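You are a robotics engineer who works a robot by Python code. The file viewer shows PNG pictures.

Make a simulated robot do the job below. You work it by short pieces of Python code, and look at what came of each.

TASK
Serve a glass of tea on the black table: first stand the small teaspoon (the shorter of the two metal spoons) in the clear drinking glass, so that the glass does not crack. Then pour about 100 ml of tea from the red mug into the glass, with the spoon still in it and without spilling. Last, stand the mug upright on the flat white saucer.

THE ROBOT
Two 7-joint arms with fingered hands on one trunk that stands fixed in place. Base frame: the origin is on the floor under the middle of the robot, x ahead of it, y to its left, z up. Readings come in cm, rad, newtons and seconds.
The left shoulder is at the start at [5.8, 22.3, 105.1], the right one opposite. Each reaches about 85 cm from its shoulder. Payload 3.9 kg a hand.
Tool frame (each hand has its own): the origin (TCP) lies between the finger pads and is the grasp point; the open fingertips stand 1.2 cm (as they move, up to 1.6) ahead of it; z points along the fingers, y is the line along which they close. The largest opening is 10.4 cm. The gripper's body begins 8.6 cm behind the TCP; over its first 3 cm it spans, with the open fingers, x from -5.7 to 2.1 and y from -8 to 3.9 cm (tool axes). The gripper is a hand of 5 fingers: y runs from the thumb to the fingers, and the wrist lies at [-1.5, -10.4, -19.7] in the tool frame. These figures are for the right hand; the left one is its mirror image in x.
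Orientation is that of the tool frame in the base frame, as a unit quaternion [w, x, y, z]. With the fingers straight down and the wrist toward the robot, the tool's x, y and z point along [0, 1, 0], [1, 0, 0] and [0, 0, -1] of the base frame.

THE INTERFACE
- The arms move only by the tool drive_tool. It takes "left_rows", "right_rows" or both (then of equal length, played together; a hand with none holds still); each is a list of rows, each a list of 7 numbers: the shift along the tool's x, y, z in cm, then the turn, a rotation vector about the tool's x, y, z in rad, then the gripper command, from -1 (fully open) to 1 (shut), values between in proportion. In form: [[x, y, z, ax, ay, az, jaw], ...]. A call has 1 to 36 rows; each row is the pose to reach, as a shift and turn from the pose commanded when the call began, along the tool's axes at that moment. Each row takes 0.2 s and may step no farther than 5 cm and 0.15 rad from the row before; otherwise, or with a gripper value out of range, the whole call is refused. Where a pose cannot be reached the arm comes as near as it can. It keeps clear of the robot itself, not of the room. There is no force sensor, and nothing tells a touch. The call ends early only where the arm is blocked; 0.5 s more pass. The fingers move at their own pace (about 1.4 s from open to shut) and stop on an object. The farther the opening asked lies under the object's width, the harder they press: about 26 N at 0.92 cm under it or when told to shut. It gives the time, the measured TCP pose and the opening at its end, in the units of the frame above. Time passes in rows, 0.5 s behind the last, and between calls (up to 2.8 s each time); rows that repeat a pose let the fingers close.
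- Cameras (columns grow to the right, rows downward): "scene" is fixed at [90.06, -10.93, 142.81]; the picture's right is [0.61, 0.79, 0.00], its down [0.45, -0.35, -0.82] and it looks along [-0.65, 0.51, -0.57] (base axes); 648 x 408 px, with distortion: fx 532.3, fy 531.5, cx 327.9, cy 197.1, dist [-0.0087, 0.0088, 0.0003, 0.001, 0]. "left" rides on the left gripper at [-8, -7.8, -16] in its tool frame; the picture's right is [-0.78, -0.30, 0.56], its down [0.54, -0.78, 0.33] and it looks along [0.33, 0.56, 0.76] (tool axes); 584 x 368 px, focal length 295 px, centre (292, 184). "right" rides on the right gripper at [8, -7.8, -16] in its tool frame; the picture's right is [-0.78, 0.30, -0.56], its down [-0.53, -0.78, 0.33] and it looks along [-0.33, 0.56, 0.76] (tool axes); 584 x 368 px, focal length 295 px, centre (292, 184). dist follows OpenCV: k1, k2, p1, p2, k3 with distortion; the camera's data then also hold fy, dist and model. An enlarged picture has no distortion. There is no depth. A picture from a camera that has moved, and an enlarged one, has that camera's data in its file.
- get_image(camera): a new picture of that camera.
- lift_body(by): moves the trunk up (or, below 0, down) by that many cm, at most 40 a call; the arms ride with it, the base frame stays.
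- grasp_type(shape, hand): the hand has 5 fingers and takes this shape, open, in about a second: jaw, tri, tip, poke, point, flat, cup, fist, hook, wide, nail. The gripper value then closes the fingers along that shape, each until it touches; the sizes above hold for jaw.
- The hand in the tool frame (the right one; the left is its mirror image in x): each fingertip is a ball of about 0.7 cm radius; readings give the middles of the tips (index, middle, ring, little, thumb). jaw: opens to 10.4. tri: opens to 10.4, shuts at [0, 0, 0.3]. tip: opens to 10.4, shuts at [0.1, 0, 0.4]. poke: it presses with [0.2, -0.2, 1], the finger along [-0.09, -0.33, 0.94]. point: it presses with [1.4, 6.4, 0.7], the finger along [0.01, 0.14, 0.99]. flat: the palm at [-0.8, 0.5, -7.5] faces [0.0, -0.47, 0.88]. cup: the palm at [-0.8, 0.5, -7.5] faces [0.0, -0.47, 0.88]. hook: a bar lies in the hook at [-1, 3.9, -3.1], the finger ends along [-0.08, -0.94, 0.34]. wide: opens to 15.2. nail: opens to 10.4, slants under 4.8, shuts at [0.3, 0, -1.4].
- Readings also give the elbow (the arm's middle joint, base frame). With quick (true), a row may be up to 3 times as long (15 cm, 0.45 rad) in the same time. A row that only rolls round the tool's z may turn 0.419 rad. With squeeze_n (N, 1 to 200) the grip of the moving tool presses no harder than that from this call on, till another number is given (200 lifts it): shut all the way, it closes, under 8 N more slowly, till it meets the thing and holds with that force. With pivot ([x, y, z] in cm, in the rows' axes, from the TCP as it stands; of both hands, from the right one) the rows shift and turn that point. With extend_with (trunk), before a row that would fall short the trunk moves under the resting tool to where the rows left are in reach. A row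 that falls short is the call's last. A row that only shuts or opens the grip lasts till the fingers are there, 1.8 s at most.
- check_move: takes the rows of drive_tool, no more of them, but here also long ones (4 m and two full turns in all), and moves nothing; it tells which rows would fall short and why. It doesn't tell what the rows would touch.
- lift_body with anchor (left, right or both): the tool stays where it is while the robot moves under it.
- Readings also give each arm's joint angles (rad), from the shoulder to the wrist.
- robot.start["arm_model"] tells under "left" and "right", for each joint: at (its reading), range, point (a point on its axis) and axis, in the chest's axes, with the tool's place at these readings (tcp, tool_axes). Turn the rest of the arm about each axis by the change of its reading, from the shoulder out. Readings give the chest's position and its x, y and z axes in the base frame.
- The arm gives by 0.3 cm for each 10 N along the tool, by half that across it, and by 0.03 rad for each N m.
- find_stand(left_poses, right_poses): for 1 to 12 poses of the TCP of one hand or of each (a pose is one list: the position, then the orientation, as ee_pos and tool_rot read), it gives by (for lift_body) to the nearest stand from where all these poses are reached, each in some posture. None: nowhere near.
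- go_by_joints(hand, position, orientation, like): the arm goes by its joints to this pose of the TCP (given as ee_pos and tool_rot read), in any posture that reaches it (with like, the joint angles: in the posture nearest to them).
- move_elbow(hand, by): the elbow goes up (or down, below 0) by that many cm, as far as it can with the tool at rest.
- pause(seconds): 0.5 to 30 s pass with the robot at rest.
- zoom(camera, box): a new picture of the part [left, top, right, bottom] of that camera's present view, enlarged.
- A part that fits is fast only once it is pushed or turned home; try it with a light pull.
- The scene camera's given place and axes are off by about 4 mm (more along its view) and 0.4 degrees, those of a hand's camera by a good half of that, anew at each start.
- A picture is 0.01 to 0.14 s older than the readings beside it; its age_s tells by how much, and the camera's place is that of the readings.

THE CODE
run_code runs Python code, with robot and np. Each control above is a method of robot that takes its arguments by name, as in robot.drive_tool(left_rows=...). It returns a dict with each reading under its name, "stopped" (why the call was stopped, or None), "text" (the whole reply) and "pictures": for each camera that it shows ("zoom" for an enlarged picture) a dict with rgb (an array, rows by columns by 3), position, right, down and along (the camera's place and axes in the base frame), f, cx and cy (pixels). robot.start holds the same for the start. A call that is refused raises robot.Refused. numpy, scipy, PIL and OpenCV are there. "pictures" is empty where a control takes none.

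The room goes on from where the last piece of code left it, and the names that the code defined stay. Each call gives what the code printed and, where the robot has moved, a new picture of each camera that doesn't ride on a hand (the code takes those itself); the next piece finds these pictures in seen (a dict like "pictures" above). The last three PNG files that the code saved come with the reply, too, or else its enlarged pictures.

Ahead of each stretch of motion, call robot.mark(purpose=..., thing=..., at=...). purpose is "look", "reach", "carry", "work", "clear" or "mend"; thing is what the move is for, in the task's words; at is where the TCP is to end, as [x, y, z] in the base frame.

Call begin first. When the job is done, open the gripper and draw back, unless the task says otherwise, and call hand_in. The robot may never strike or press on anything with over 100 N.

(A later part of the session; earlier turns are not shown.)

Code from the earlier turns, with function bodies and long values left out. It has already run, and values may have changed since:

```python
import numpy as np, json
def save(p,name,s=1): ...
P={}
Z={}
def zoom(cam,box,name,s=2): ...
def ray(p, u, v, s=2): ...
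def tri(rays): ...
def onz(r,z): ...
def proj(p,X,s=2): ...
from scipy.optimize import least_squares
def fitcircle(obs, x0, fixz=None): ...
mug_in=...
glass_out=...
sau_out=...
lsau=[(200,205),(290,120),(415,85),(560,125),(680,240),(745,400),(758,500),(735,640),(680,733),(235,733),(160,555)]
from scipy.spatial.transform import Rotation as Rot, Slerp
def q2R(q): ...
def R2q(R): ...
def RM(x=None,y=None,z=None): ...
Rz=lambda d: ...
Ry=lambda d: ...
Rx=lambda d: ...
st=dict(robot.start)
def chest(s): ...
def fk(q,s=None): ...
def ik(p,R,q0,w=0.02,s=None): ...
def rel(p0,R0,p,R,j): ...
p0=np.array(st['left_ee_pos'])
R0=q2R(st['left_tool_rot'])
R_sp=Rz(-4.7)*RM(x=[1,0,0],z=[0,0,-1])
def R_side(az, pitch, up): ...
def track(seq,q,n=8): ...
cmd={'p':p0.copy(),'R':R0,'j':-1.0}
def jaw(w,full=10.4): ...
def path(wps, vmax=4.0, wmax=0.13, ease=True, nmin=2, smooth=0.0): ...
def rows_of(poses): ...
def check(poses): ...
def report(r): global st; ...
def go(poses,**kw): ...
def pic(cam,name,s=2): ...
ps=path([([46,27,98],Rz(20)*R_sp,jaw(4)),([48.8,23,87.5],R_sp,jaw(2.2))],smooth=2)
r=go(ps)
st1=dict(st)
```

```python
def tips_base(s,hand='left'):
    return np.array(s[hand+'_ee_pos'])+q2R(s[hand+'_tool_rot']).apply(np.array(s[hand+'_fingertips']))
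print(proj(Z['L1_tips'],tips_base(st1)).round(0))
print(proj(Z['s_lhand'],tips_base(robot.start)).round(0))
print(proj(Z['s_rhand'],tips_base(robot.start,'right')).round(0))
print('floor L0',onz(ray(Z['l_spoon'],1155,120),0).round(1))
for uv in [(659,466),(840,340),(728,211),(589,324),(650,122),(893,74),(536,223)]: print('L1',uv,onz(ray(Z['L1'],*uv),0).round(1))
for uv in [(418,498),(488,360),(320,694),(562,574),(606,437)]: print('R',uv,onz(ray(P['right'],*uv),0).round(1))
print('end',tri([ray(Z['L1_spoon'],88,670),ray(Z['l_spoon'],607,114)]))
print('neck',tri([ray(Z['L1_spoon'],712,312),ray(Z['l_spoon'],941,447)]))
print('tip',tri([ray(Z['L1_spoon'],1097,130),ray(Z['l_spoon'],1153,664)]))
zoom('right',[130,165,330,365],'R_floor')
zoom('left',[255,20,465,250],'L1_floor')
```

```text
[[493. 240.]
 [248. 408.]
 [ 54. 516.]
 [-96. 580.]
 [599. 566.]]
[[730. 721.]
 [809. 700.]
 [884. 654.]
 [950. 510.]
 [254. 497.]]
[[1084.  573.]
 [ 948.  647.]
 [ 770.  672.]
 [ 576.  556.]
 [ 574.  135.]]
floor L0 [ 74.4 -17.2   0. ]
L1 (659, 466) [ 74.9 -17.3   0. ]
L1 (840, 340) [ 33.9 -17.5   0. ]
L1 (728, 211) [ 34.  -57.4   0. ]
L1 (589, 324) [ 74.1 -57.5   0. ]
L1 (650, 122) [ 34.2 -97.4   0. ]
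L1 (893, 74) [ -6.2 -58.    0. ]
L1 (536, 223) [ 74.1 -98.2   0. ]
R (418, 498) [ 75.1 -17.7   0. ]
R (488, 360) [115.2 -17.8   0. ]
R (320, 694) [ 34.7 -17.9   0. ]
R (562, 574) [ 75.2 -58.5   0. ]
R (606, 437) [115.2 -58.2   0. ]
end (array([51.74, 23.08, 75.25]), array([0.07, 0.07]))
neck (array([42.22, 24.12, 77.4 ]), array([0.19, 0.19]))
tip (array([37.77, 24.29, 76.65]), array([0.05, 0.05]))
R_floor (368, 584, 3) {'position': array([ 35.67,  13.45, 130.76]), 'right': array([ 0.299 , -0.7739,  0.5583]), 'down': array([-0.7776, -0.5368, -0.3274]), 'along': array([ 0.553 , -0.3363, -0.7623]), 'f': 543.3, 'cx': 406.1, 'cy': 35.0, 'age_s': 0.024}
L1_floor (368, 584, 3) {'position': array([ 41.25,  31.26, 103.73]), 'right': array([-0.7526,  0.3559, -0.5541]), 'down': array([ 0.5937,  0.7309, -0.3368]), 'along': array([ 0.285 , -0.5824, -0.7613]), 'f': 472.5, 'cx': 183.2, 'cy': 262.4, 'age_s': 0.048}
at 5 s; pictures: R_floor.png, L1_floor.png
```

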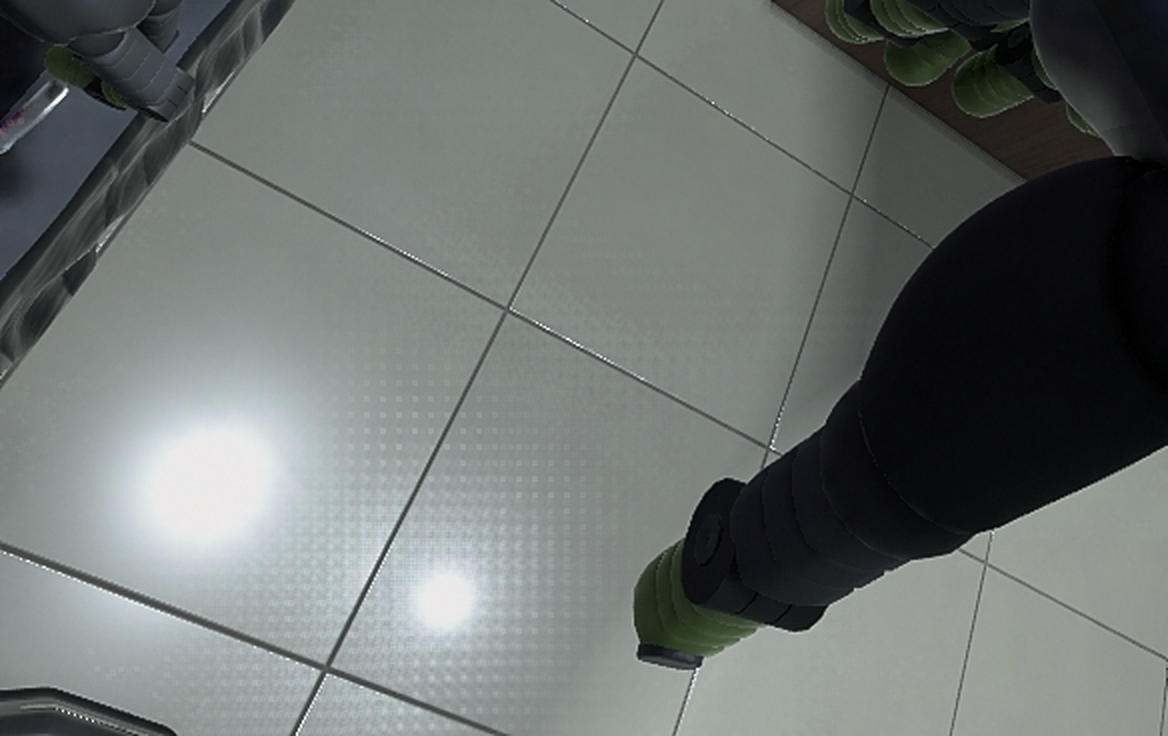

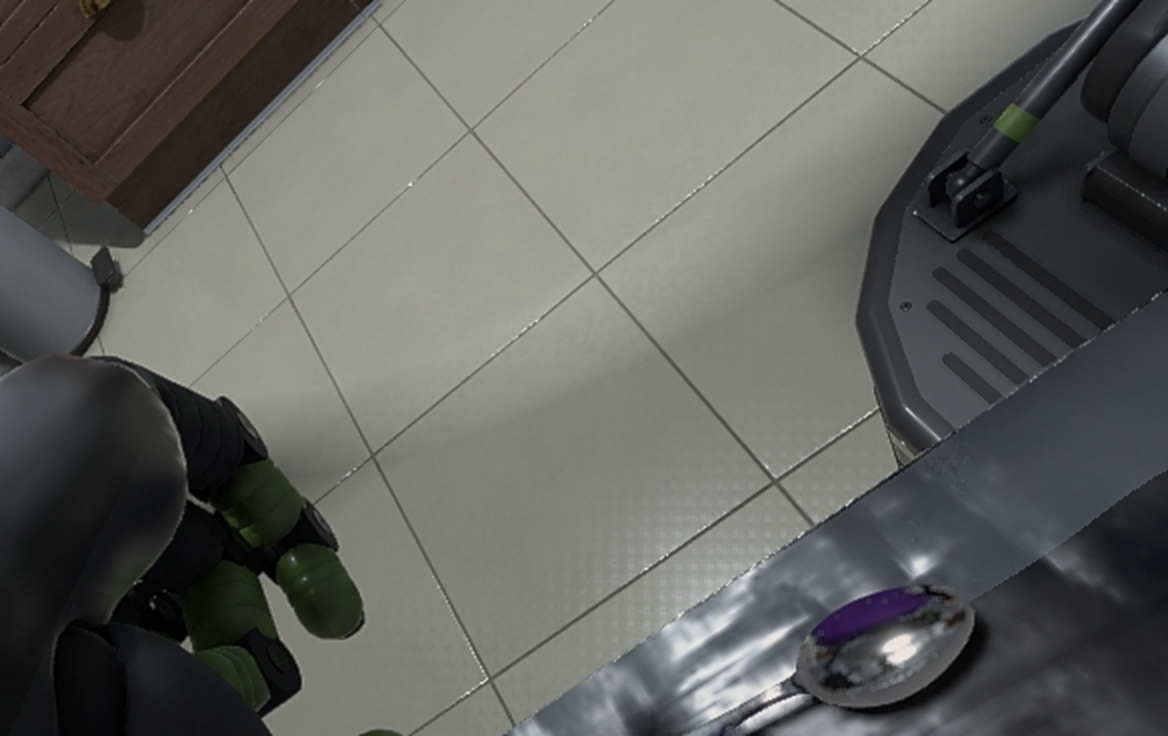

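```python
CAM={'s':np.zeros(6),'l':np.zeros(6),'r':np.zeros(6)}
def camof(name): return name[0].lower()
def corr(name,cam=None):
    p=Z[name];c=(cam or CAM)[camof(name)]
    A=np.array([p['right'],p['down'],p['along']]).T
    u,_,vt=np.linalg.svd(A);A=u@vt
    A2=A@Rot.from_rotvec(c[3:]).as_matrix()
    return dict(p,position=np.array(p['position'])+A@c[:3],right=A2[:,0],down=A2[:,1],along=A2[:,2])
pts_obs={'end':[('r_spoon',652,125),('l_spoon',607,114),('s_spoon',826,688),('L1_spoon',88,668)],
'neck':[('r_spoon',291,466),('l_spoon',941,447),('s_spoon',537,286),('L1_spoon',708,314)],
'tip':[('r_spoon',70,677),('l_spoon',1153,664),('s_spoon',405,130),('L1_spoon',1097,130)]}
pts0={'end':[51.6,23,75.7],'neck':[42.3,24,76.7],'tip':[37.8,24,76.7]}
floor=[('l_spoon',1155,120,1,0),('L1_tips',801,382,1,0),('L1_floor',776,482,0,0),('L1_floor',596,273,0,-1),('L1_floor',373,456,1,-1),('L1_floor',471,131,0,-2),('L1_floor',288,297,1,-2),('L1_floor',860,56,-1,-1),
('R_floor',508,309,1,0),('R_floor',327,669,0,0),('R_floor',636,55,2,0),('R_floor',852,194,2,-1),('R_floor',771,449,1,-1),('R_floor',987,564,1,-2)]
t1=tips_base(st1);t0l=tips_base(robot.start);t0r=tips_base(robot.start,'right')
known=[('L1_tips',492,240,t1[0],.05),('L1_tips',596,560,t1[4],.05),('s_lhand',697,715,t0l[0],.1),('s_lhand',216,492,t0l[4],.1),('s_rhand',529,527,t0r[3],.1),('s_rhand',1052,560,t0r[0],.12),('s_rhand',728,660,t0r[2],.12),('s_rhand',900,630,t0r[1],.12)]
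mug_in['L1_mug']=[(90,730),(100,620),(140,520),(210,437),(523,443),(580,520),(620,610),(643,720)]
circ={'mug':(mug_in,[57.3,27.8,85,3.56]),'glass':(glass_out,[40,44.2,84.6,4]),'saucer':({'s_saucer':sau_out,'l_saucer':lsau},[32.6,64.3,77.4,7.45])}
def perp(p,u,v,X):
    o,d=ray(p,u,v);w=X-o;e=w-d*(w@d);return np.array([e@p['right'],e@p['down']])
def bundle():
    x0=np.r_[np.zeros(18),34.3,-17.5,40,0,np.concatenate([pts0[k] for k in pts_obs]),np.concatenate([c[1] for c in circ.values()])]
    def unpack(x):
        cam={'s':x[:6],'l':x[6:12],'r':x[12:18]};i=22;pp={};cc={}
        for k in pts_obs: pp[k]=x[i:i+3];i+=3
        for k in circ: cc[k]=x[i:i+4];i+=4
        return cam,x[18:22],pp,cc
    def res(x,verbose=False):
        cam,g,pp,cc=unpack(x);C={}
        def c(n):
            if n not in C: C[n]=corr(n,cam)
            return C[n]
        o=[cam['s']/[.3,.3,.6,.005,.005,.005],cam['l']/[.15,.15,.3,.003,.003,.003],cam['r']/[.15,.15,.3,.003,.003,.003]]
        for k,ob in pts_obs.items():
            for n,u,v in ob:
                e=perp(c(n),u,v,pp[k]);o.append(e/.07)
                if verbose: print(k,n,e.round(2))
        for n,u,v,i,j in floor:
            X=np.array([g[0],g[1],0])+Rot.from_rotvec([0,0,g[3]]).apply([i*g[2],j*g[2],0])
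            e=perp(c(n),u,v,X);o.append(e/.2)
            if verbose: print('floor',n,e.round(2))
        for n,u,v,X,sg in known:
            e=perp(c(n),u,v,X);o.append(e/sg)
            if verbose: print('known',n,e.round(2))
        for k,(ob,_) in circ.items():
            for n,pl in ob.items():
                e=np.array([np.hypot(*(onz(ray(c(n),u,v),cc[k][2])[:2]-cc[k][:2]))-cc[k][3] for u,v in pl]);o.append(e/.1)
                if verbose: print(k,n,e.round(2))
        return np.concatenate(o)
    s=least_squares(res,x0,x_scale='jac');res(s.x,True)
    sd=np.sqrt(np.diag(np.linalg.inv(s.jac.T@s.jac)))
    return unpack(s.x),unpack(sd)
(cam,g,pp,cc),sd=bundle()
np.set_printoptions(suppress=True,precision=3,linewidth=160)
print(cam,g,pp,cc,sep='\n');print(sd[2],sd[3])
CAM=cam
```

```text
end r_spoon [0.01 0.05]
end l_spoon [0.01 0.  ]
end s_spoon [ 0.12 -0.01]
end L1_spoon [-0.01 -0.07]
neck r_spoon [-0.01 -0.03]
neck l_spoon [0.09 0.04]
neck s_spoon [-0.03 -0.02]
neck L1_spoon [-0.05  0.07]
tip r_spoon [ 0.02 -0.02]
tip l_spoon [-0.04  0.05]
tip s_spoon [-0.02 -0.02]
tip L1_spoon [-0.05 -0.03]
floor l_spoon [-0.04  0.08]
floor L1_tips [0.15 0.05]
floor L1_floor [-0.07 -0.09]
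floor L1_floor [-0.13  0.11]
floor L1_floor [-0.07  0.02]
floor L1_floor [-0.12 -0.04]
floor L1_floor [ 0.08 -0.05]
floor L1_floor [0.07 0.06]
floor R_floor [-0.03  0.11]
floor R_floor [-0.01  0.03]
floor R_floor [ 0.06 -0.14]
floor R_floor [0.19 0.14]
floor R_floor [-0.2  -0.05]
floor R_floor [-0.02 -0.04]
known L1_tips [-0.   -0.02]
known L1_tips [ 0.01 -0.01]
known s_lhand [-0.03  0.02]
known s_lhand [ 0.07 -0.  ]
known s_rhand [0.02 0.09]
known s_rhand [-0.09 -0.04]
known s_rhand [-0.01 -0.05]
known s_rhand [ 0.05 -0.  ]
mug r_mug [-0.05 -0.01  0.01  0.01  0.03 -0.   -0.01  0.04  0.05  0.01  0.01 -0.04]
mug l_mug [ 0.06 -0.01 -0.09 -0.06 -0.02 -0.04 -0.05  0.    0.05 -0.04]
mug s_mug2 [ 0.03  0.01 -0.01 -0.04  0.    0.04  0.03 -0.02 -0.06 -0.07]
mug L1_mug [-0.05  0.11  0.1   0.    0.03  0.03  0.03  0.  ]
glass s_glass [-0.03  0.02  0.01  0.01 -0.01 -0.03  0.15 -0.06 -0.03  0.01]
glass l_glass [-0.02 -0.02 -0.02  0.    0.05 -0.03 -0.02  0.01  0.06  0.01 -0.04 -0.02]
saucer s_saucer [-0.02 -0.02  0.   -0.01  0.03  0.01 -0.04 -0.03 -0.02  0.02  0.05  0.01]
saucer l_saucer [-0.02 -0.    0.03  0.06  0.04 -0.04 -0.01 -0.01 -0.09  0.28 -0.19]
{'s': array([ 0.097,  0.202,  0.041,  0.001,  0.006, -0.001]), 'l': array([ 0.024,  0.042, -0.208,  0.002,  0.   ,  0.001]), 'r': array([-0.2  ,  0.024, -0.468, -0.001, -0.003,  0.001])}
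[ 33.943 -17.377  40.309   0.001]
{'end': array([51.523, 23.103, 75.599]), 'neck': array([42.28 , 23.848, 76.661]), 'tip': array([37.69 , 24.254, 76.53 ])}
{'mug': array([57.368, 27.936, 84.843,  3.587]), 'glass': array([40.027, 44.25 , 84.492,  3.996]), 'saucer': array([32.83 , 64.659, 77.312,  7.503])}
{'end': array([0.065, 0.055, 0.129]), 'neck': array([0.052, 0.052, 0.128]), 'tip': array([0.051, 0.052, 0.129])} {'mug': array([0.063, 0.047, 0.085, 0.018]), 'glass': array([0.048, 0.048, 0.096, 0.023]), 'saucer': array([0.068, 0.089, 0.143, 0.028])}
at 5 s; pictures: none, as the robot has not moved
```

```python
edge={'r_spoon':[(600,128),(650,70),(700,5)],'L1_spoon':[(105,733),(170,690),(230,655)],'s_spoon':[(790,575),(860,650),(925,715)],'l_spoon':[(610,193),(560,148),(490,78),(400,8)],'L1_mug':[(862,265),(960,200),(1060,140),(1160,85)]}
for z in (75.2,75.5,75.8):
    print(z)
    for n,pl in edge.items(): print('  ',n,[tuple(onz(ray(corr(n),u,v),z)[:2].round(2).tolist()) for u,v in pl])
# handle edges
he={'L1_spoon':[((215,556),(240,620)),((300,510),(325,572)),((400,456),(425,512))],'r_spoon':[((585,165),(625,195)),((525,222),(560,248)),((470,280),(497,303))],'s_spoon':[((760,640),(815,615)),((715,575),(765,552)),((670,505),(712,487))]}
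for z in (75.7,75.9,76.1):
    print(z)
    for n,pl in he.items():
        o=[]
        for a,b in pl:
            A=onz(ray(corr(n),*a),z);B=onz(ray(corr(n),*b),z);m=(A+B)/2
            o.append((round(m[0],2).item(),round(m[1]+(m[0]-48.3)*0.082,2).item(),round(abs(A[1]-B[1]),2).item()))
        print('  ',n,o)
```

```text
75.2
   r_spoon [(51.09, 23.95), (52.74, 23.97), (54.6, 24.09)]
   L1_spoon [(51.89, 23.91), (50.78, 23.87), (49.81, 23.89)]
   s_spoon [(49.07, 24.19), (50.99, 24.14), (52.65, 24.16)]
   l_spoon [(50.24, 23.94), (51.62, 23.95), (53.75, 23.86), (56.25, 24.02)]
   L1_mug [(54.56, 23.9), (52.82, 23.84), (51.13, 23.86), (49.53, 23.93)]
75.5
   r_spoon [(51.01, 23.9), (52.65, 23.92), (54.49, 24.03)]
   L1_spoon [(51.78, 23.99), (50.68, 23.95), (49.72, 23.97)]
   s_spoon [(49.25, 24.03), (51.17, 23.99), (52.82, 24.0)]
   l_spoon [(50.11, 24.05), (51.47, 24.05), (53.6, 23.96), (56.08, 24.12)]
   L1_mug [(54.42, 23.97), (52.7, 23.92), (51.03, 23.94), (49.45, 24.01)]
75.8
   r_spoon [(50.92, 23.84), (52.55, 23.86), (54.39, 23.98)]
   L1_spoon [(51.66, 24.06), (50.58, 24.03), (49.62, 24.05)]
   s_spoon [(49.44, 23.88), (51.34, 23.83), (52.99, 23.84)]
   l_spoon [(49.97, 24.15), (51.33, 24.15), (53.44, 24.07), (55.91, 24.22)]
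   L1_mug [(54.28, 24.05), (52.57, 24.0), (50.92, 24.02), (49.36, 24.09)]
75.7
   L1_spoon [(49.25, 23.36, 0.87), (47.93, 23.32, 0.84), (46.42, 23.25, 0.76)]
   r_spoon [(50.02, 23.26, 0.98), (48.41, 23.34, 0.83), (46.87, 23.35, 0.67)]
   s_spoon [(50.19, 23.37, 1.05), (48.67, 23.44, 0.97), (47.03, 23.54, 0.81)]
75.9
   L1_spoon [(49.19, 23.41, 0.86), (47.89, 23.37, 0.83), (46.39, 23.3, 0.75)]
   r_spoon [(49.96, 23.22, 0.97), (48.36, 23.3, 0.83), (46.82, 23.31, 0.66)]
   s_spoon [(50.31, 23.28, 1.05), (48.79, 23.35, 0.97), (47.16, 23.44, 0.81)]
76.1
   L1_spoon [(49.13, 23.46, 0.86), (47.84, 23.42, 0.82), (46.35, 23.36, 0.75)]
   r_spoon [(49.91, 23.18, 0.97), (48.31, 23.26, 0.83), (46.78, 23.27, 0.66)]
   s_spoon [(50.43, 23.19, 1.04), (48.92, 23.26, 0.97), (47.29, 23.35, 0.81)]
at 5 s; pictures: none, as the robot has not moved
```

```python
TZ=75.47
R_pk=R_side(-4.7,80,False)
tipm=np.array([-0.19,0,-1.42])
def tcp_for(pt,R,off): return np.array(pt,float)-R.apply(off)
bias=np.array([0.15,0.08,-0.1])
robot.mark(purpose='reach',thing='small teaspoon',at=tcp_for([48.3,23.35,76.0],R_pk,tipm).tolist())
ps=path([(tcp_for([48.3,23.35,84],R_pk,tipm)+bias,R_pk,jaw(2.2)),(tcp_for([48.3,23.35,77.6],R_pk,tipm)+bias,R_pk,jaw(2.2))],vmax=2.5,wmax=0.08,smooth=0.7)
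r=go(ps)
print(tips_base(st).round(2))
zoom('left',[215,170,415,320],'L2');zoom('scene',[270,250,450,400],'S2')
print(proj(corr('L2'),tips_base(st)).round(0))
```

```text
t 7.0 stopped None pos [48.7  23.32 76.33] err [-0.18 -0.07  0.2 ] roterr [-0.005  0.    -0.001] open 2.24
 q [-1.114, 2.168, 0.86, 1.71, 2.403, -0.716, -1.525] elbow [24.83, 48.66, 109.95] chest [1.85, 0.17, 106.05]
 tips [[-0.18, 1.84, -1.39], [0.87, -0.35, -4.68], [2.54, -0.67, -5.44], [3.59, -0.86, -6.18], [-0.19, -1.89, -1.45]]
[[48.13 21.53 77.68]
 [48.77 23.69 81.09]
 [50.31 23.89 82.13]
 [51.23 24.01 83.04]
 [48.42 25.25 77.72]]
L2 (368, 584, 3) {'position': array([38.71, 31.91, 90.71]), 'right': array([-0.641,  0.348, -0.684]), 'down': array([ 0.646,  0.726, -0.236]), 'along': array([ 0.414, -0.593, -0.691]), 'f': 724.5, 'cx': 235.6, 'cy': 34.3, 'age_s': 0.049}
S2 (411, 648, 3) {'position': array([ 90.06, -10.93, 142.81]), 'right': array([0.614, 0.79 , 0.   ]), 'down': array([ 0.447, -0.348, -0.824]), 'along': array([-0.651,  0.506, -0.567]), 'f': 1453.4, 'cx': 236.5, 'cy': -144.8, 'age_s': 0.033}
[[413. 190.]
 [219. 323.]
 [ 66. 409.]
 [-52. 459.]
 [498. 448.]]
at 7 s; pictures: scene, L2.png, S2.png
```

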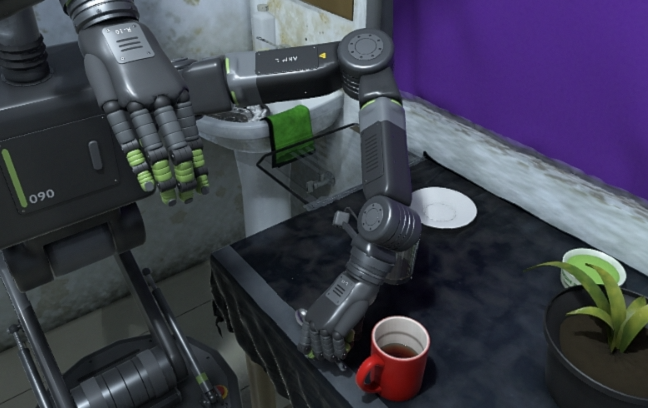

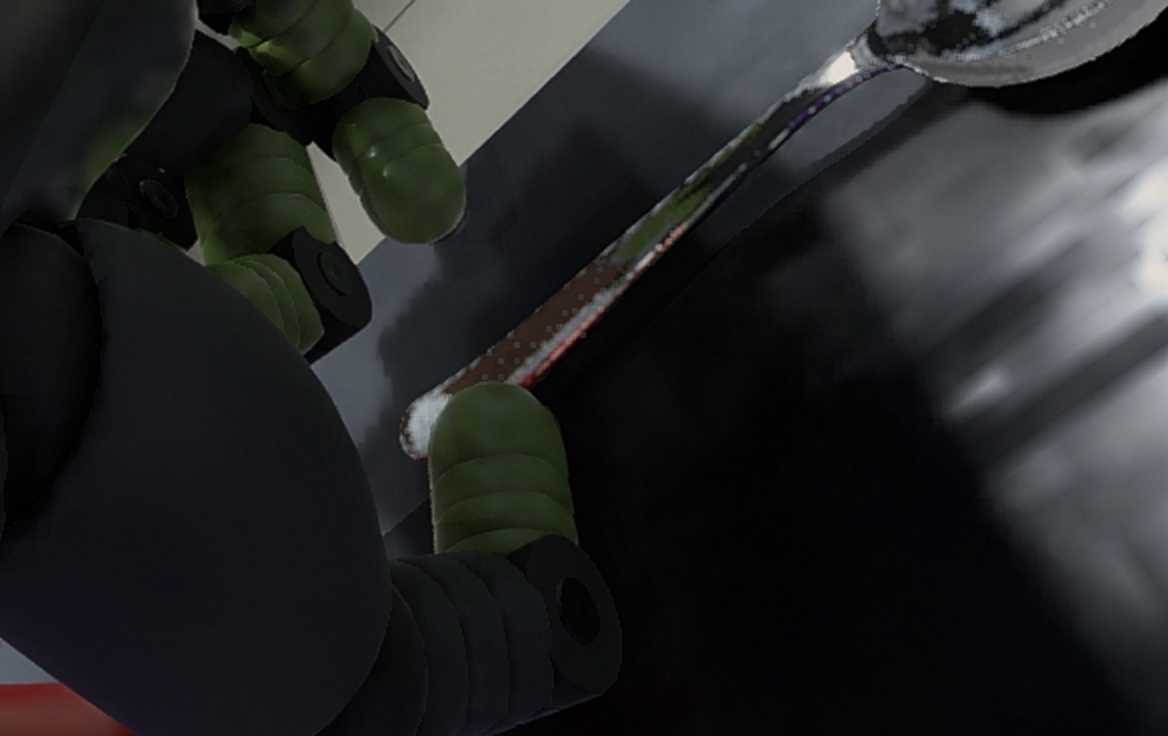

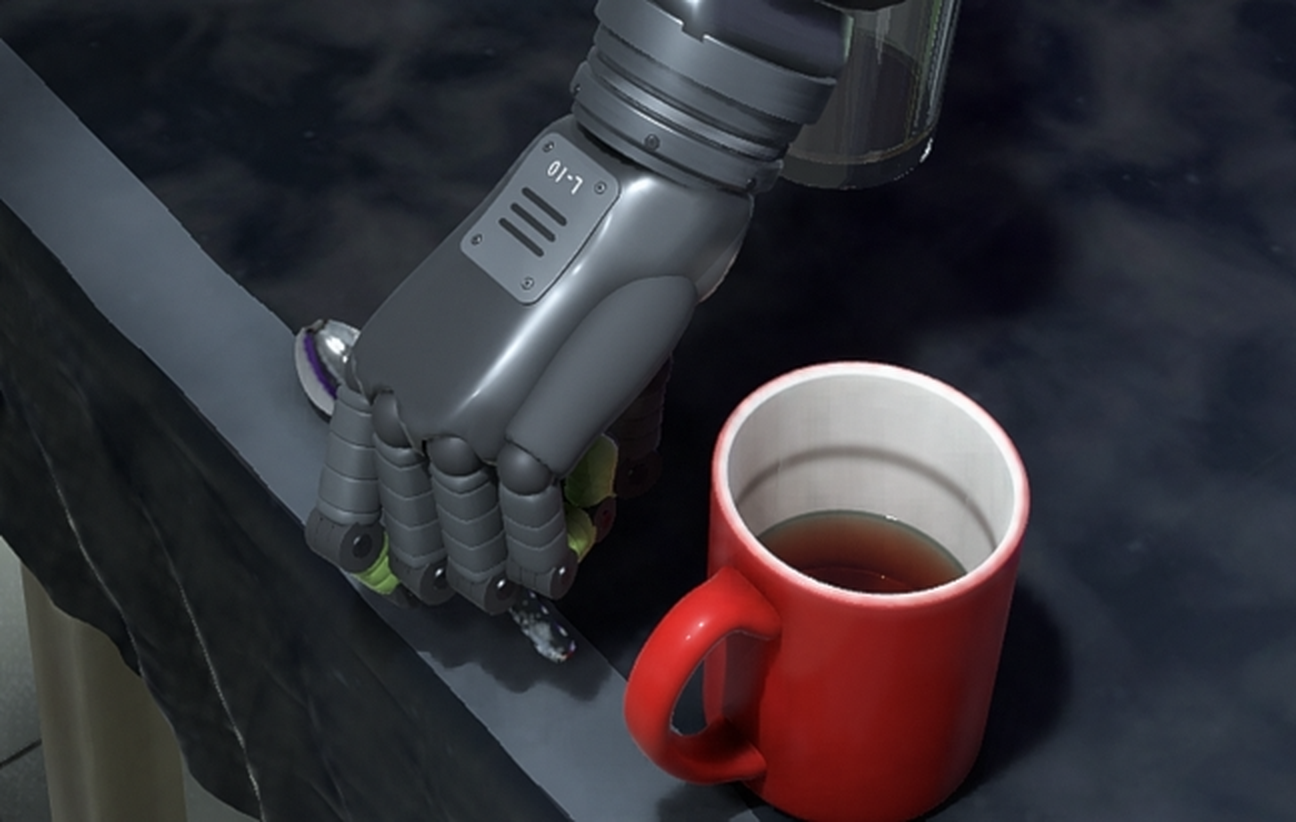

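```python
print(proj(corr('L2'),np.array([pp['end'],pp['neck'],[48.3,23.35,75.87],[46.4,23.5,76.1]])).round(0))
print(onz(ray(corr('L2'),546,338),75.87),onz(ray(corr('L2'),408,450),75.6))
print(tri([ray(corr('L2'),408,450),ray(corr('s_spoon'),826,688),ray(corr('r_spoon'),652,125)]))
```

```text
[[405. 441.]
 [873.  46.]
 [545. 326.]
 [636. 249.]]
[48.361 23.495 75.87 ] [51.519 23.253 75.6  ]
(array([51.53, 23.13, 75.56]), array([0.1 , 0.14, 0.05]))
at 7 s; pictures: none, as the robot has not moved
```

```python
pg=cmd['p']+np.array([0.03,0.03,-1.70])
r=go([(cmd['p']+(pg-cmd['p'])*t,R_pk,jaw(2.2)) for t in (0.45,0.8,1)])
print(tips_base(st)[[0,4]].round(2))
zoom('left',[215,170,415,320],'L3')
```

```text
t 7.8 stopped None pos [48.74 23.24 74.82] err [-0.17 -0.18  0.39] roterr [-0.005  0.    -0.001] open 2.27
 q [-1.159, 2.176, 0.867, 1.695, 2.405, -0.693, -1.553] elbow [25.11, 48.38, 109.19] chest [1.85, 0.16, 106.05]
 tips [[-0.18, 1.84, -1.39], [0.87, -0.35, -4.68], [2.54, -0.67, -5.44], [3.59, -0.86, -6.18], [-0.19, -1.89, -1.45]]
[[48.17 21.45 76.17]
 [48.46 25.17 76.21]]
L3 (368, 584, 3) {'position': array([38.7 , 32.02, 89.12]), 'right': array([-0.64 ,  0.347, -0.685]), 'down': array([ 0.647,  0.724, -0.238]), 'along': array([ 0.413, -0.596, -0.689]), 'f': 724.5, 'cx': 235.6, 'cy': 34.3, 'age_s': 0.052}
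at 8 s; pictures: scene, L3.png
```

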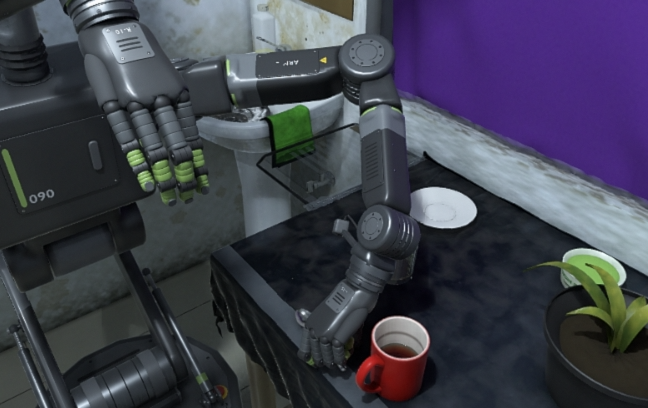

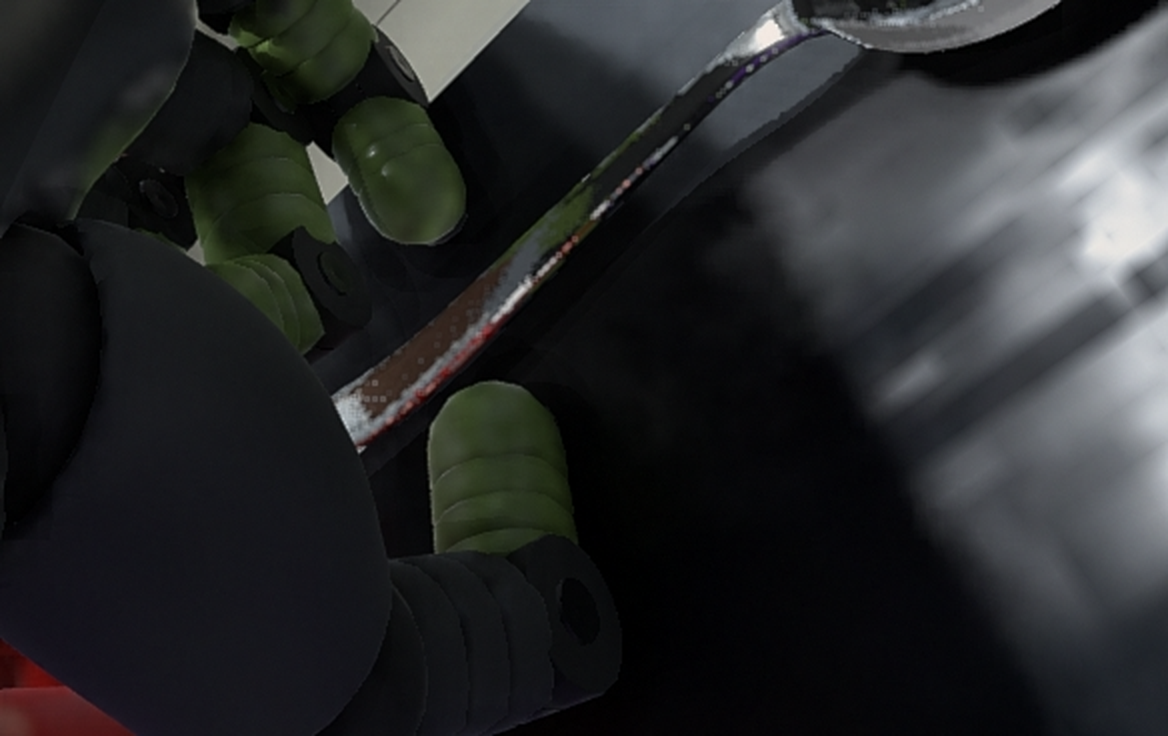

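```python
r=go([(cmd['p'],R_pk,1.0)],squeeze_n=5)
zoom('left',[215,130,475,320],'L4')
if 0.3<r['left_opening']<1.2:
    robot.mark(purpose='carry',thing='small teaspoon',at=[41,44,87])
    r=go([(cmd['p']+np.array([0,0,h]),R_pk,1.0) for h in (0.6,1.4,2.2,3.0,3.8)])
    zoom('left',[215,110,535,320],'L5');zoom('scene',[250,250,430,400],'S5')
```

```text
t 8.8 stopped None pos [48.8  23.24 74.81] err [-0.11 -0.18  0.38] roterr [-0.005  0.     0.001] open 0.92
 q [-1.161, 2.178, 0.869, 1.693, 2.409, -0.693, -1.553] elbow [25.3, 48.26, 109.1] chest [1.82, 0.14, 106.05]
 tips [[-0.41, 0.94, -1.46], [0.87, -0.35, -4.68], [2.54, -0.67, -5.44], [3.59, -0.86, -6.18], [-0.23, -1.19, -1.54]]
L4 (368, 584, 3) {'position': array([38.73, 31.97, 89.11]), 'right': array([-0.641,  0.346, -0.685]), 'down': array([ 0.646,  0.724, -0.239]), 'along': array([ 0.413, -0.596, -0.688]), 'f': 571.9, 'cx': 189.3, 'cy': 104.6, 'age_s': 0.039}
t 10.3 stopped None pos [48.64 23.34 78.44] err [-0.27 -0.08  0.21] roterr [-0.003  0.    -0.001] open 0.23
 q [-1.066, 2.155, 0.866, 1.726, 2.395, -0.752, -1.491] elbow [24.01, 48.83, 110.72] chest [1.84, 0.17, 106.05]
 tips [[-0.42, 0.6, -1.49], [0.88, -0.43, -5.22], [2.54, -0.72, -5.94], [3.64, -0.78, -6.51], [-0.32, -0.95, -1.59]]
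L5 (368, 584, 3) {'position': array([38.68, 32.06, 92.74]), 'right': array([-0.641,  0.347, -0.684]), 'down': array([ 0.646,  0.725, -0.237]), 'along': array([ 0.414, -0.594, -0.69 ]), 'f': 517.5, 'cx': 146.6, 'cy': 129.7, 'age_s': 0.028}
S5 (411, 648, 3) {'position': array([ 90.06, -10.93, 142.81]), 'right': array([0.614, 0.79 , 0.   ]), 'down': array([ 0.447, -0.348, -0.824]), 'along': array([-0.651,  0.506, -0.567]), 'f': 1452.6, 'cx': 291.2, 'cy': -144.7, 'age_s': 0.045}
at 10 s; pictures: scene, L4.png, L5.png, S5.png
```

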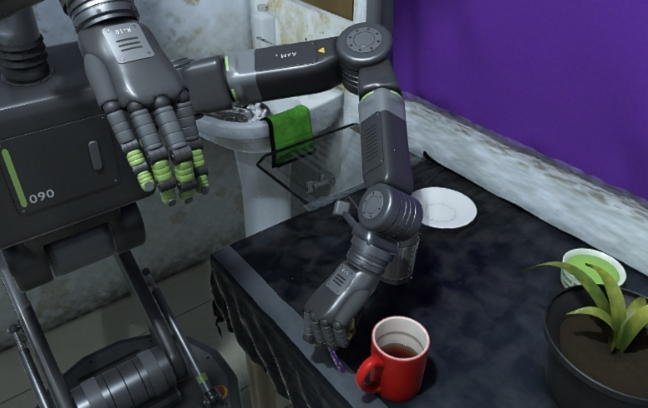

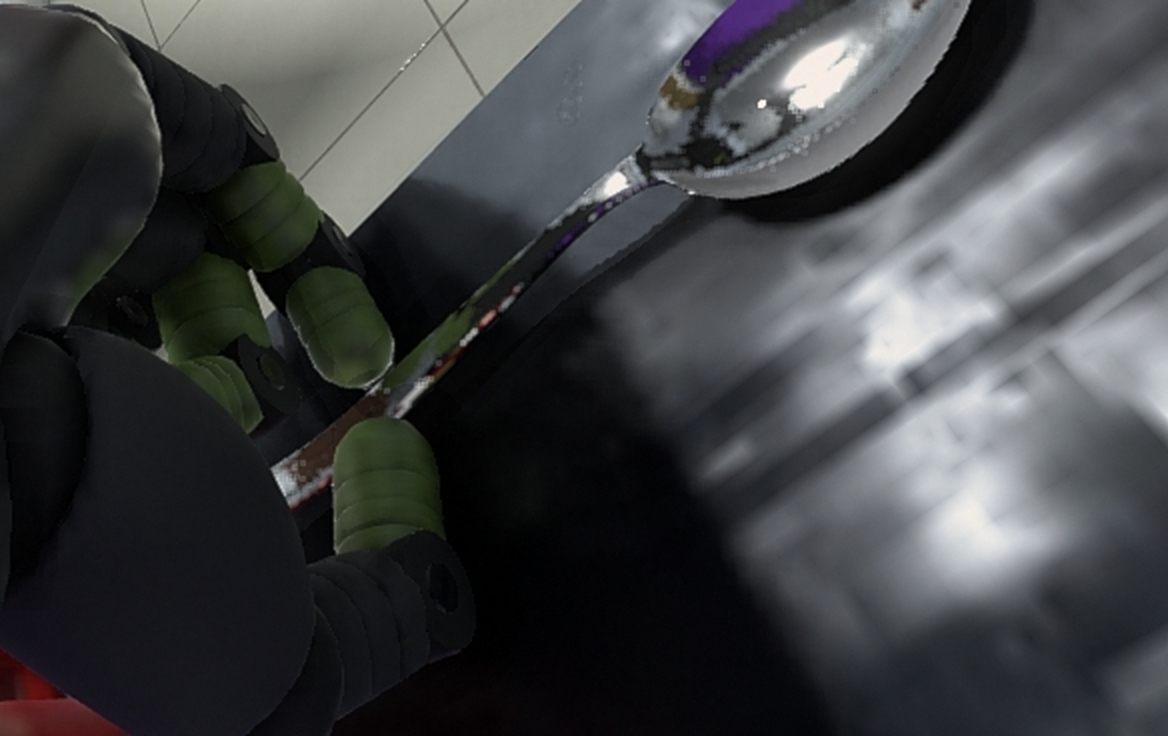

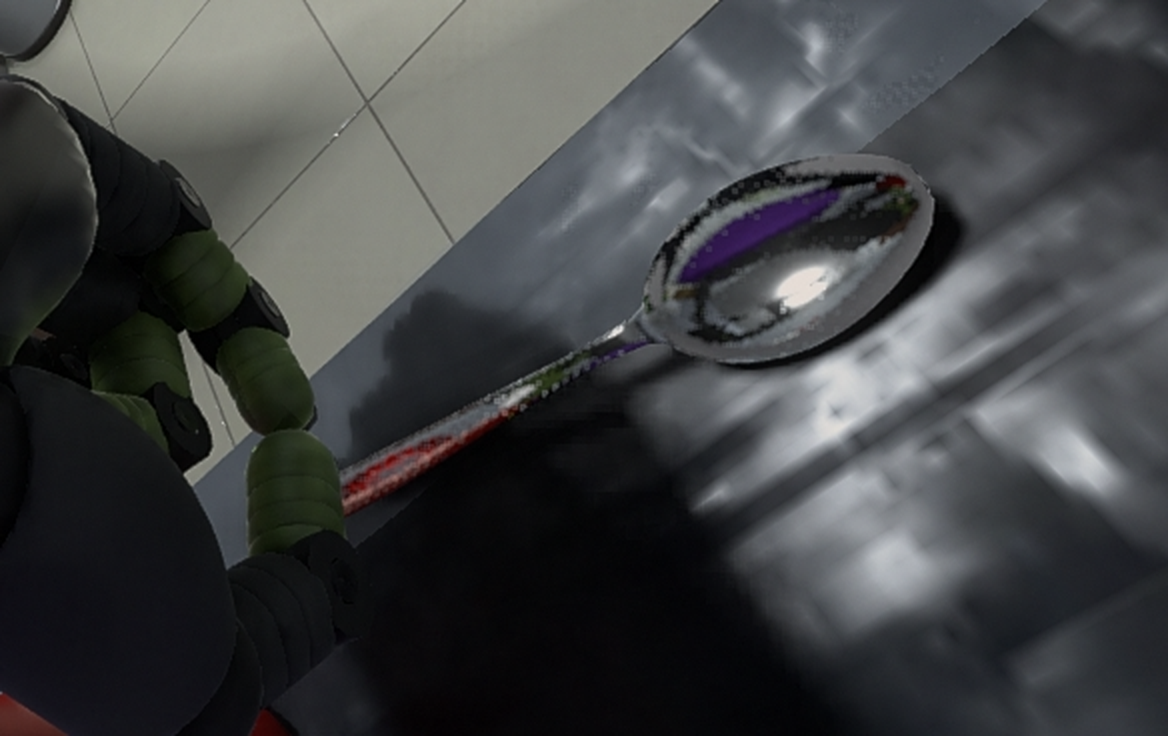

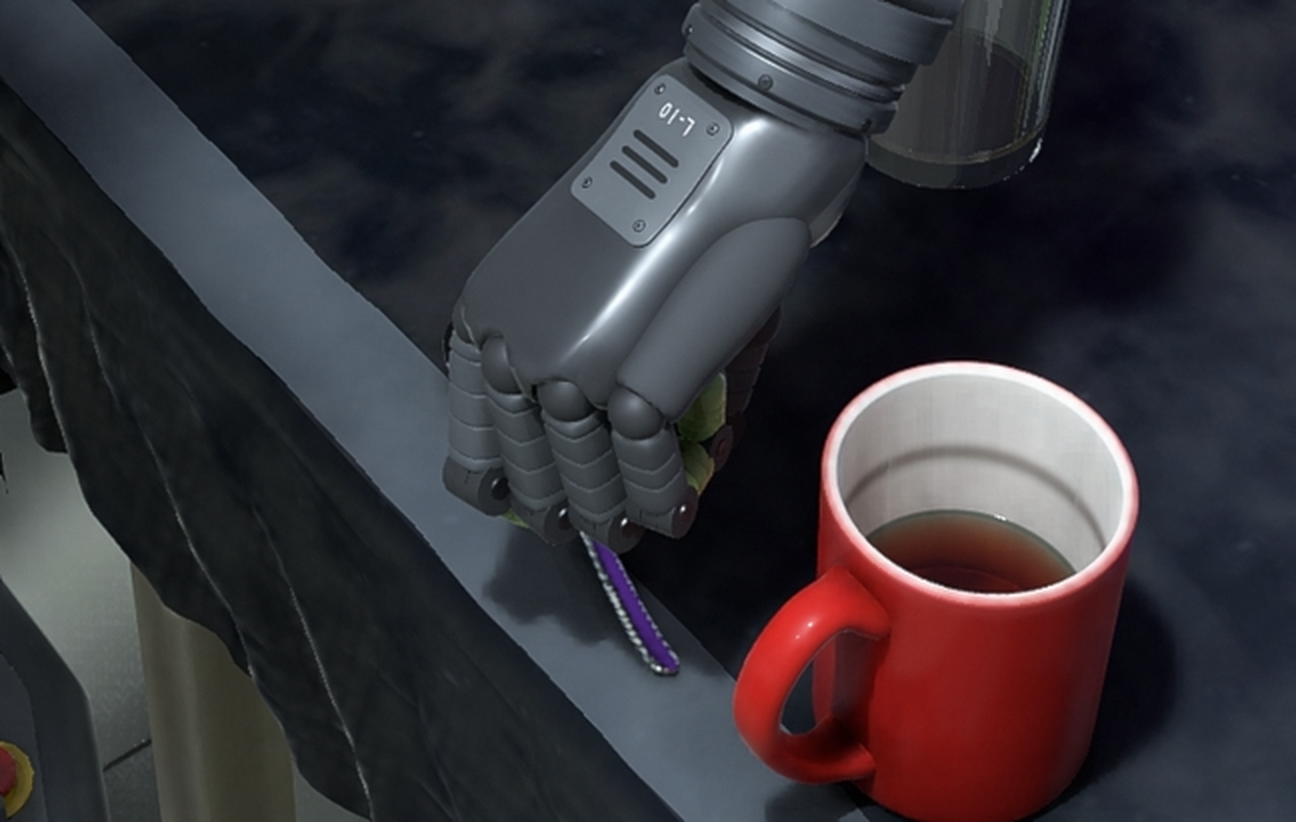

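```python
zoom('left',[260,120,510,290],'L6');zoom('right',[0,170,158,270],'R6');zoom('scene',[275,295,375,385],'S6')
# profile of the handle as it first lay: rays of the middle line cut with the spoon's vertical plane
e,t=pp['end'],pp['tip'];ax=(t-e)*[1,1,0];ax/=np.linalg.norm(ax);nrm=np.array([-ax[1],ax[0],0])
def onplane(r,p,n):
    o,d=r;return o+d*((p-o)@n)/(d@n)
for n,pl in {'L3':[(365,413),(440,354),(510,287),(560,232),(610,183),(670,125),(730,66),(790,22)],'s_spoon':[(810,665),(770,607),(720,535),(660,442),(610,375),(570,322),(540,290)]}.items():
    print(n)
    for uv in pl:
        X=onplane(ray(corr(n),*uv),e,nrm);print('  s',round((X-e)@ax,2),'x',X[0].round(2),'h',round(X[2]-TZ,2))
```

```text
L6 (368, 584, 3) {'position': array([38.68, 32.06, 92.74]), 'right': array([-0.641,  0.347, -0.684]), 'down': array([ 0.646,  0.725, -0.237]), 'along': array([ 0.414, -0.594, -0.69 ]), 'f': 639.2, 'cx': 90.7, 'cy': 138.5, 'age_s': 0.028}
R6 (368, 584, 3) {'position': array([ 35.68,  13.45, 130.76]), 'right': array([ 0.299, -0.774,  0.558]), 'down': array([-0.778, -0.537, -0.328]), 'along': array([ 0.553, -0.336, -0.762]), 'f': 1086.7, 'cx': 1074.6, 'cy': 51.5, 'age_s': 0.036}
S6 (411, 648, 3) {'position': array([ 90.06, -10.93, 142.81]), 'right': array([0.614, 0.79 , 0.   ]), 'down': array([ 0.447, -0.348, -0.824]), 'along': array([-0.651,  0.506, -0.567]), 'f': 2421.0, 'cx': 337.4, 'cy': -446.1, 'age_s': 0.045}
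L3
  s 0.62 x 50.9 h -0.14
  s 2.26 x 49.27 h -0.09
  s 3.9 x 47.63 h 0.19
  s 5.1 x 46.44 h 0.51
  s 6.12 x 45.43 h 0.7
  s 7.24 x 44.31 h 0.89
  s 8.28 x 43.27 h 1.09
  s 9.09 x 42.46 h 1.04
s_spoon
  s 0.67 x 50.86 h -0.02
  s 1.86 x 49.67 h 0.21
  s 3.38 x 48.15 h 0.49
  s 5.25 x 46.29 h 1.0
  s 6.84 x 44.7 h 1.16
  s 8.15 x 43.4 h 1.28
  s 9.15 x 42.41 h 1.17
at 10 s; pictures: L6.png, R6.png, S6.png
```

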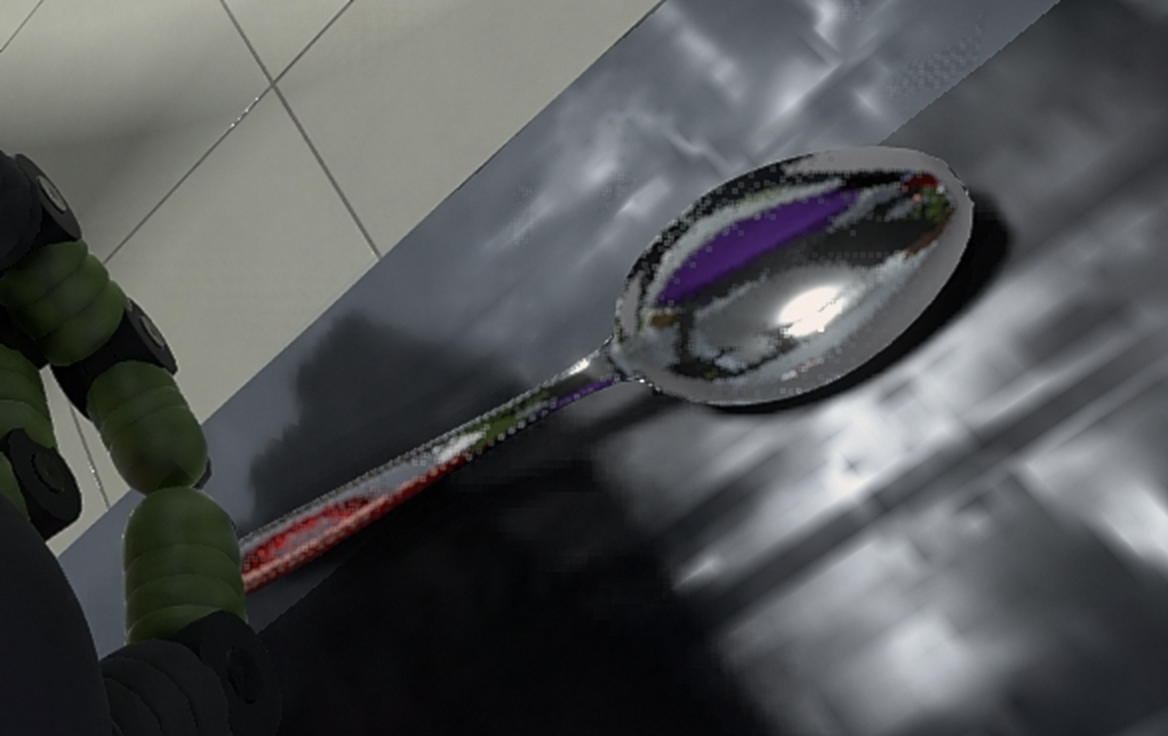

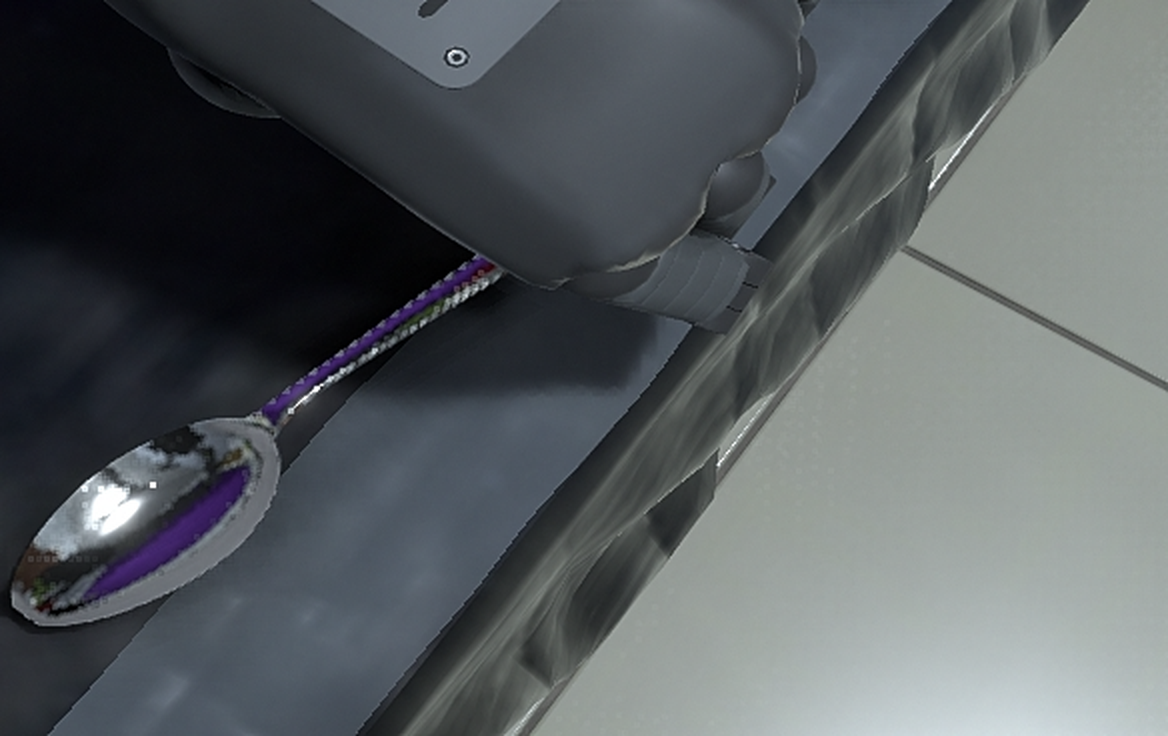

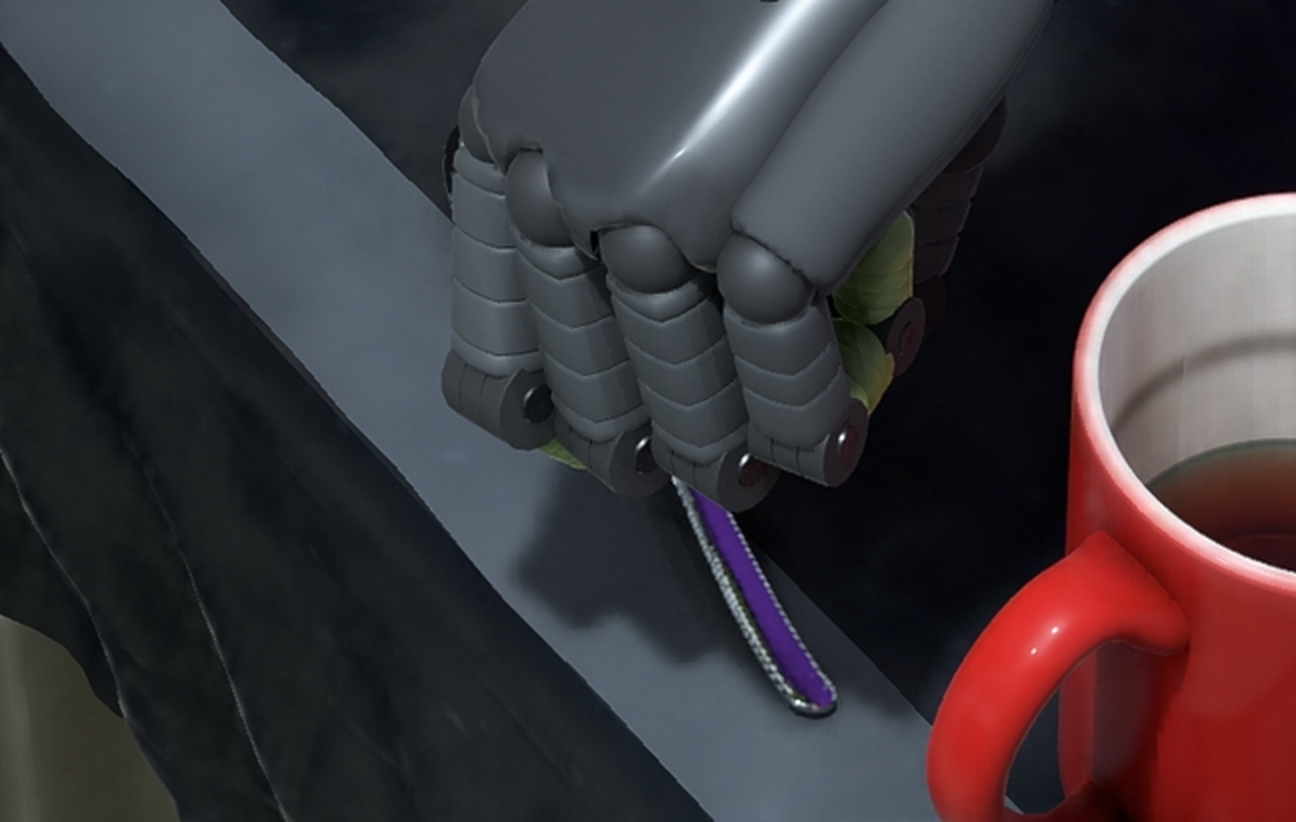

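```python
nk,_=tri([ray(corr('L6'),622,362),ray(corr('R6'),268,420)]);print('neck',nk,_)
tp,_=tri([ray(corr('L6'),958,183),ray(corr('R6'),20,615)]);print('tip',tp,_)
en=onz(ray(corr('S6'),818,712),75.65);print('end',en)
# middle line of the handle: match points of L6 with the line seen in R6
rl=np.array([(268,420),(330,372),(400,326),(460,288),(495,265)],float)
def match(n1,uv,n2,line):
    best=None
    for t in np.linspace(0,len(line)-1,200):
        w=[np.interp(t,np.arange(len(line)),line[:,k]) for k in (0,1)]
        X,e=tri([ray(corr(n1),*uv),ray(corr(n2),*w)])
        if best is None or e[0]<best[1]: best=(X,e[0])
    return best
for uv in [(560,392),(500,428),(450,455),(400,483),(350,510)]:
    X,e_=match('L6',uv,'R6',rl);print(uv,X,e_,'s',np.linalg.norm((X-en)[:2]).round(2))
```

```text
neck [42.81 24.69 76.25] [0.06 0.06]
tip [38.24 25.56 76.28] [0.01 0.01]
end [51.775 22.569 75.65 ]
(560, 392) [43.67 24.52 76.38] 0.0 s 8.34
(500, 428) [44.79 24.28 76.18] 0.0 s 7.19
(450, 455) [45.77 24.03 76.01] 0.0 s 6.18
(400, 483) [46.84 23.75 75.78] 0.0 s 5.07
(350, 510) [47.51 23.64 76.04] 0.2 s 4.4
at 10 s; pictures: none, as the robot has not moved
```

```python
edge={'L6':[(262,632),(330,572),(890,138),(970,72),(1055,2)],'R6':[(50,733),(100,680),(160,610),(282,470),(340,412),(390,358)],'L1_spoon':[(1100,133),(1165,92)],'s_spoon':[(220,2),(300,77),(378,147)],'r_spoon':[(50,733),(90,688)],'L5':[(360,543),(872,138),(1045,2)]}
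for n,pl in edge.items(): print('  ',n,[tuple(onz(ray(corr(n),u,v),TZ)[:2].round(2).tolist()) for u,v in pl])
print(proj(corr('L6'),tips_base(st)).round(0))
sl=np.array([(695,487),(735,568),(775,645),(812,705)],float)
for uv in [(350,510),(300,540),(260,565)]:
    X,e_=match('L6',uv,'S6',sl);print(uv,X,e_,'s',np.linalg.norm((X-en)[:2]).round(2))
```

```text
L6 [(50.63, 24.12), (48.9, 24.04), (38.39, 24.2), (37.21, 24.18), (36.02, 24.16)]
   R6 [(36.75, 24.07), (37.82, 24.03), (39.24, 24.06), (42.27, 24.09), (43.65, 24.0), (44.95, 23.97)]
   L1_spoon [(37.53, 24.08), (36.72, 24.07)]
   s_spoon [(31.96, 23.94), (34.55, 24.04), (36.92, 24.17)]
   r_spoon [(36.77, 24.1), (37.66, 24.1)]
   L5 [(50.55, 24.07), (38.25, 24.14), (35.31, 24.17)]
[[ 158.  437.]
 [ -77.  489.]
 [-213.  564.]
 [-313.  603.]
 [ 180.  534.]]
(350, 510) [47.9  23.52 75.71] 0.0 s 3.99
(300, 540) [49.16 23.24 75.46] 0.0 s 2.7
(260, 565) [50.24 23.01 75.26] 0.0 s 1.6
at 10 s; pictures: none, as the robot has not moved
```

```python
st6=dict(st)
robot.mark(purpose='mend',thing='small teaspoon',at=[46,24,76.3])
r=robot.grasp_type(shape='tri',hand='left');report(r);cmd['j']=-1
st7=dict(st)
zoom('left',[220,120,520,368],'L7');zoom('right',[215,135,385,355],'R7');zoom('scene',[270,285,380,385],'S7')
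print(proj(corr('L7'),tips_base(st)).round(0));print(proj(corr('R7'),tips_base(st,'right')).round(0));print(proj(corr('S7'),tips_base(st)).round(0))
```

```text
t 11.2 stopped None pos [48.64 23.33 78.43] err [-0.27 -0.09  0.2 ] roterr [-0.003  0.    -0.001] open 9.41
 q [-1.066, 2.155, 0.866, 1.728, 2.395, -0.752, -1.491] elbow [24.01, 48.83, 110.72] chest [1.85, 0.17, 106.05]
 tips [[-0.81, 5.78, 0.3], [0.92, 5.47, 0.36], [2.47, -0.63, -5.49], [3.65, -0.76, -6.13], [-0.03, -5.58, 0.21]]
L7 (368, 584, 3) {'position': array([38.68, 32.05, 92.73]), 'right': array([-0.641,  0.347, -0.684]), 'down': array([ 0.646,  0.725, -0.237]), 'along': array([ 0.414, -0.594, -0.69 ]), 'f': 438.2, 'cx': 176.3, 'cy': 95.0, 'age_s': 0.045}
R7 (368, 584, 3) {'position': array([ 35.67,  13.46, 130.76]), 'right': array([ 0.299, -0.774,  0.558]), 'down': array([-0.778, -0.537, -0.328]), 'along': array([ 0.553, -0.336, -0.762]), 'f': 494.0, 'cx': 278.6, 'cy': 82.0, 'age_s': 0.054}
S7 (411, 648, 3) {'position': array([ 90.06, -10.93, 142.81]), 'right': array([0.614, 0.79 , 0.   ]), 'down': array([ 0.447, -0.348, -0.824]), 'along': array([-0.651,  0.506, -0.567]), 'f': 2178.9, 'cx': 336.0, 'cy': -360.4, 'age_s': 0.029}
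[[330. 139.]
 [284. 185.]
 [104. 384.]
 [ 31. 416.]
 [467. 611.]]
[[597. 118.]
 [646. 152.]
 [713. 185.]
 [811. 203.]
 [428. 655.]]
[[440. 621.]
 [504. 671.]
 [809. 313.]
 [851. 315.]
 [970. 375.]]
at 11 s; pictures: scene, L7.png, R7.png, S7.png
```

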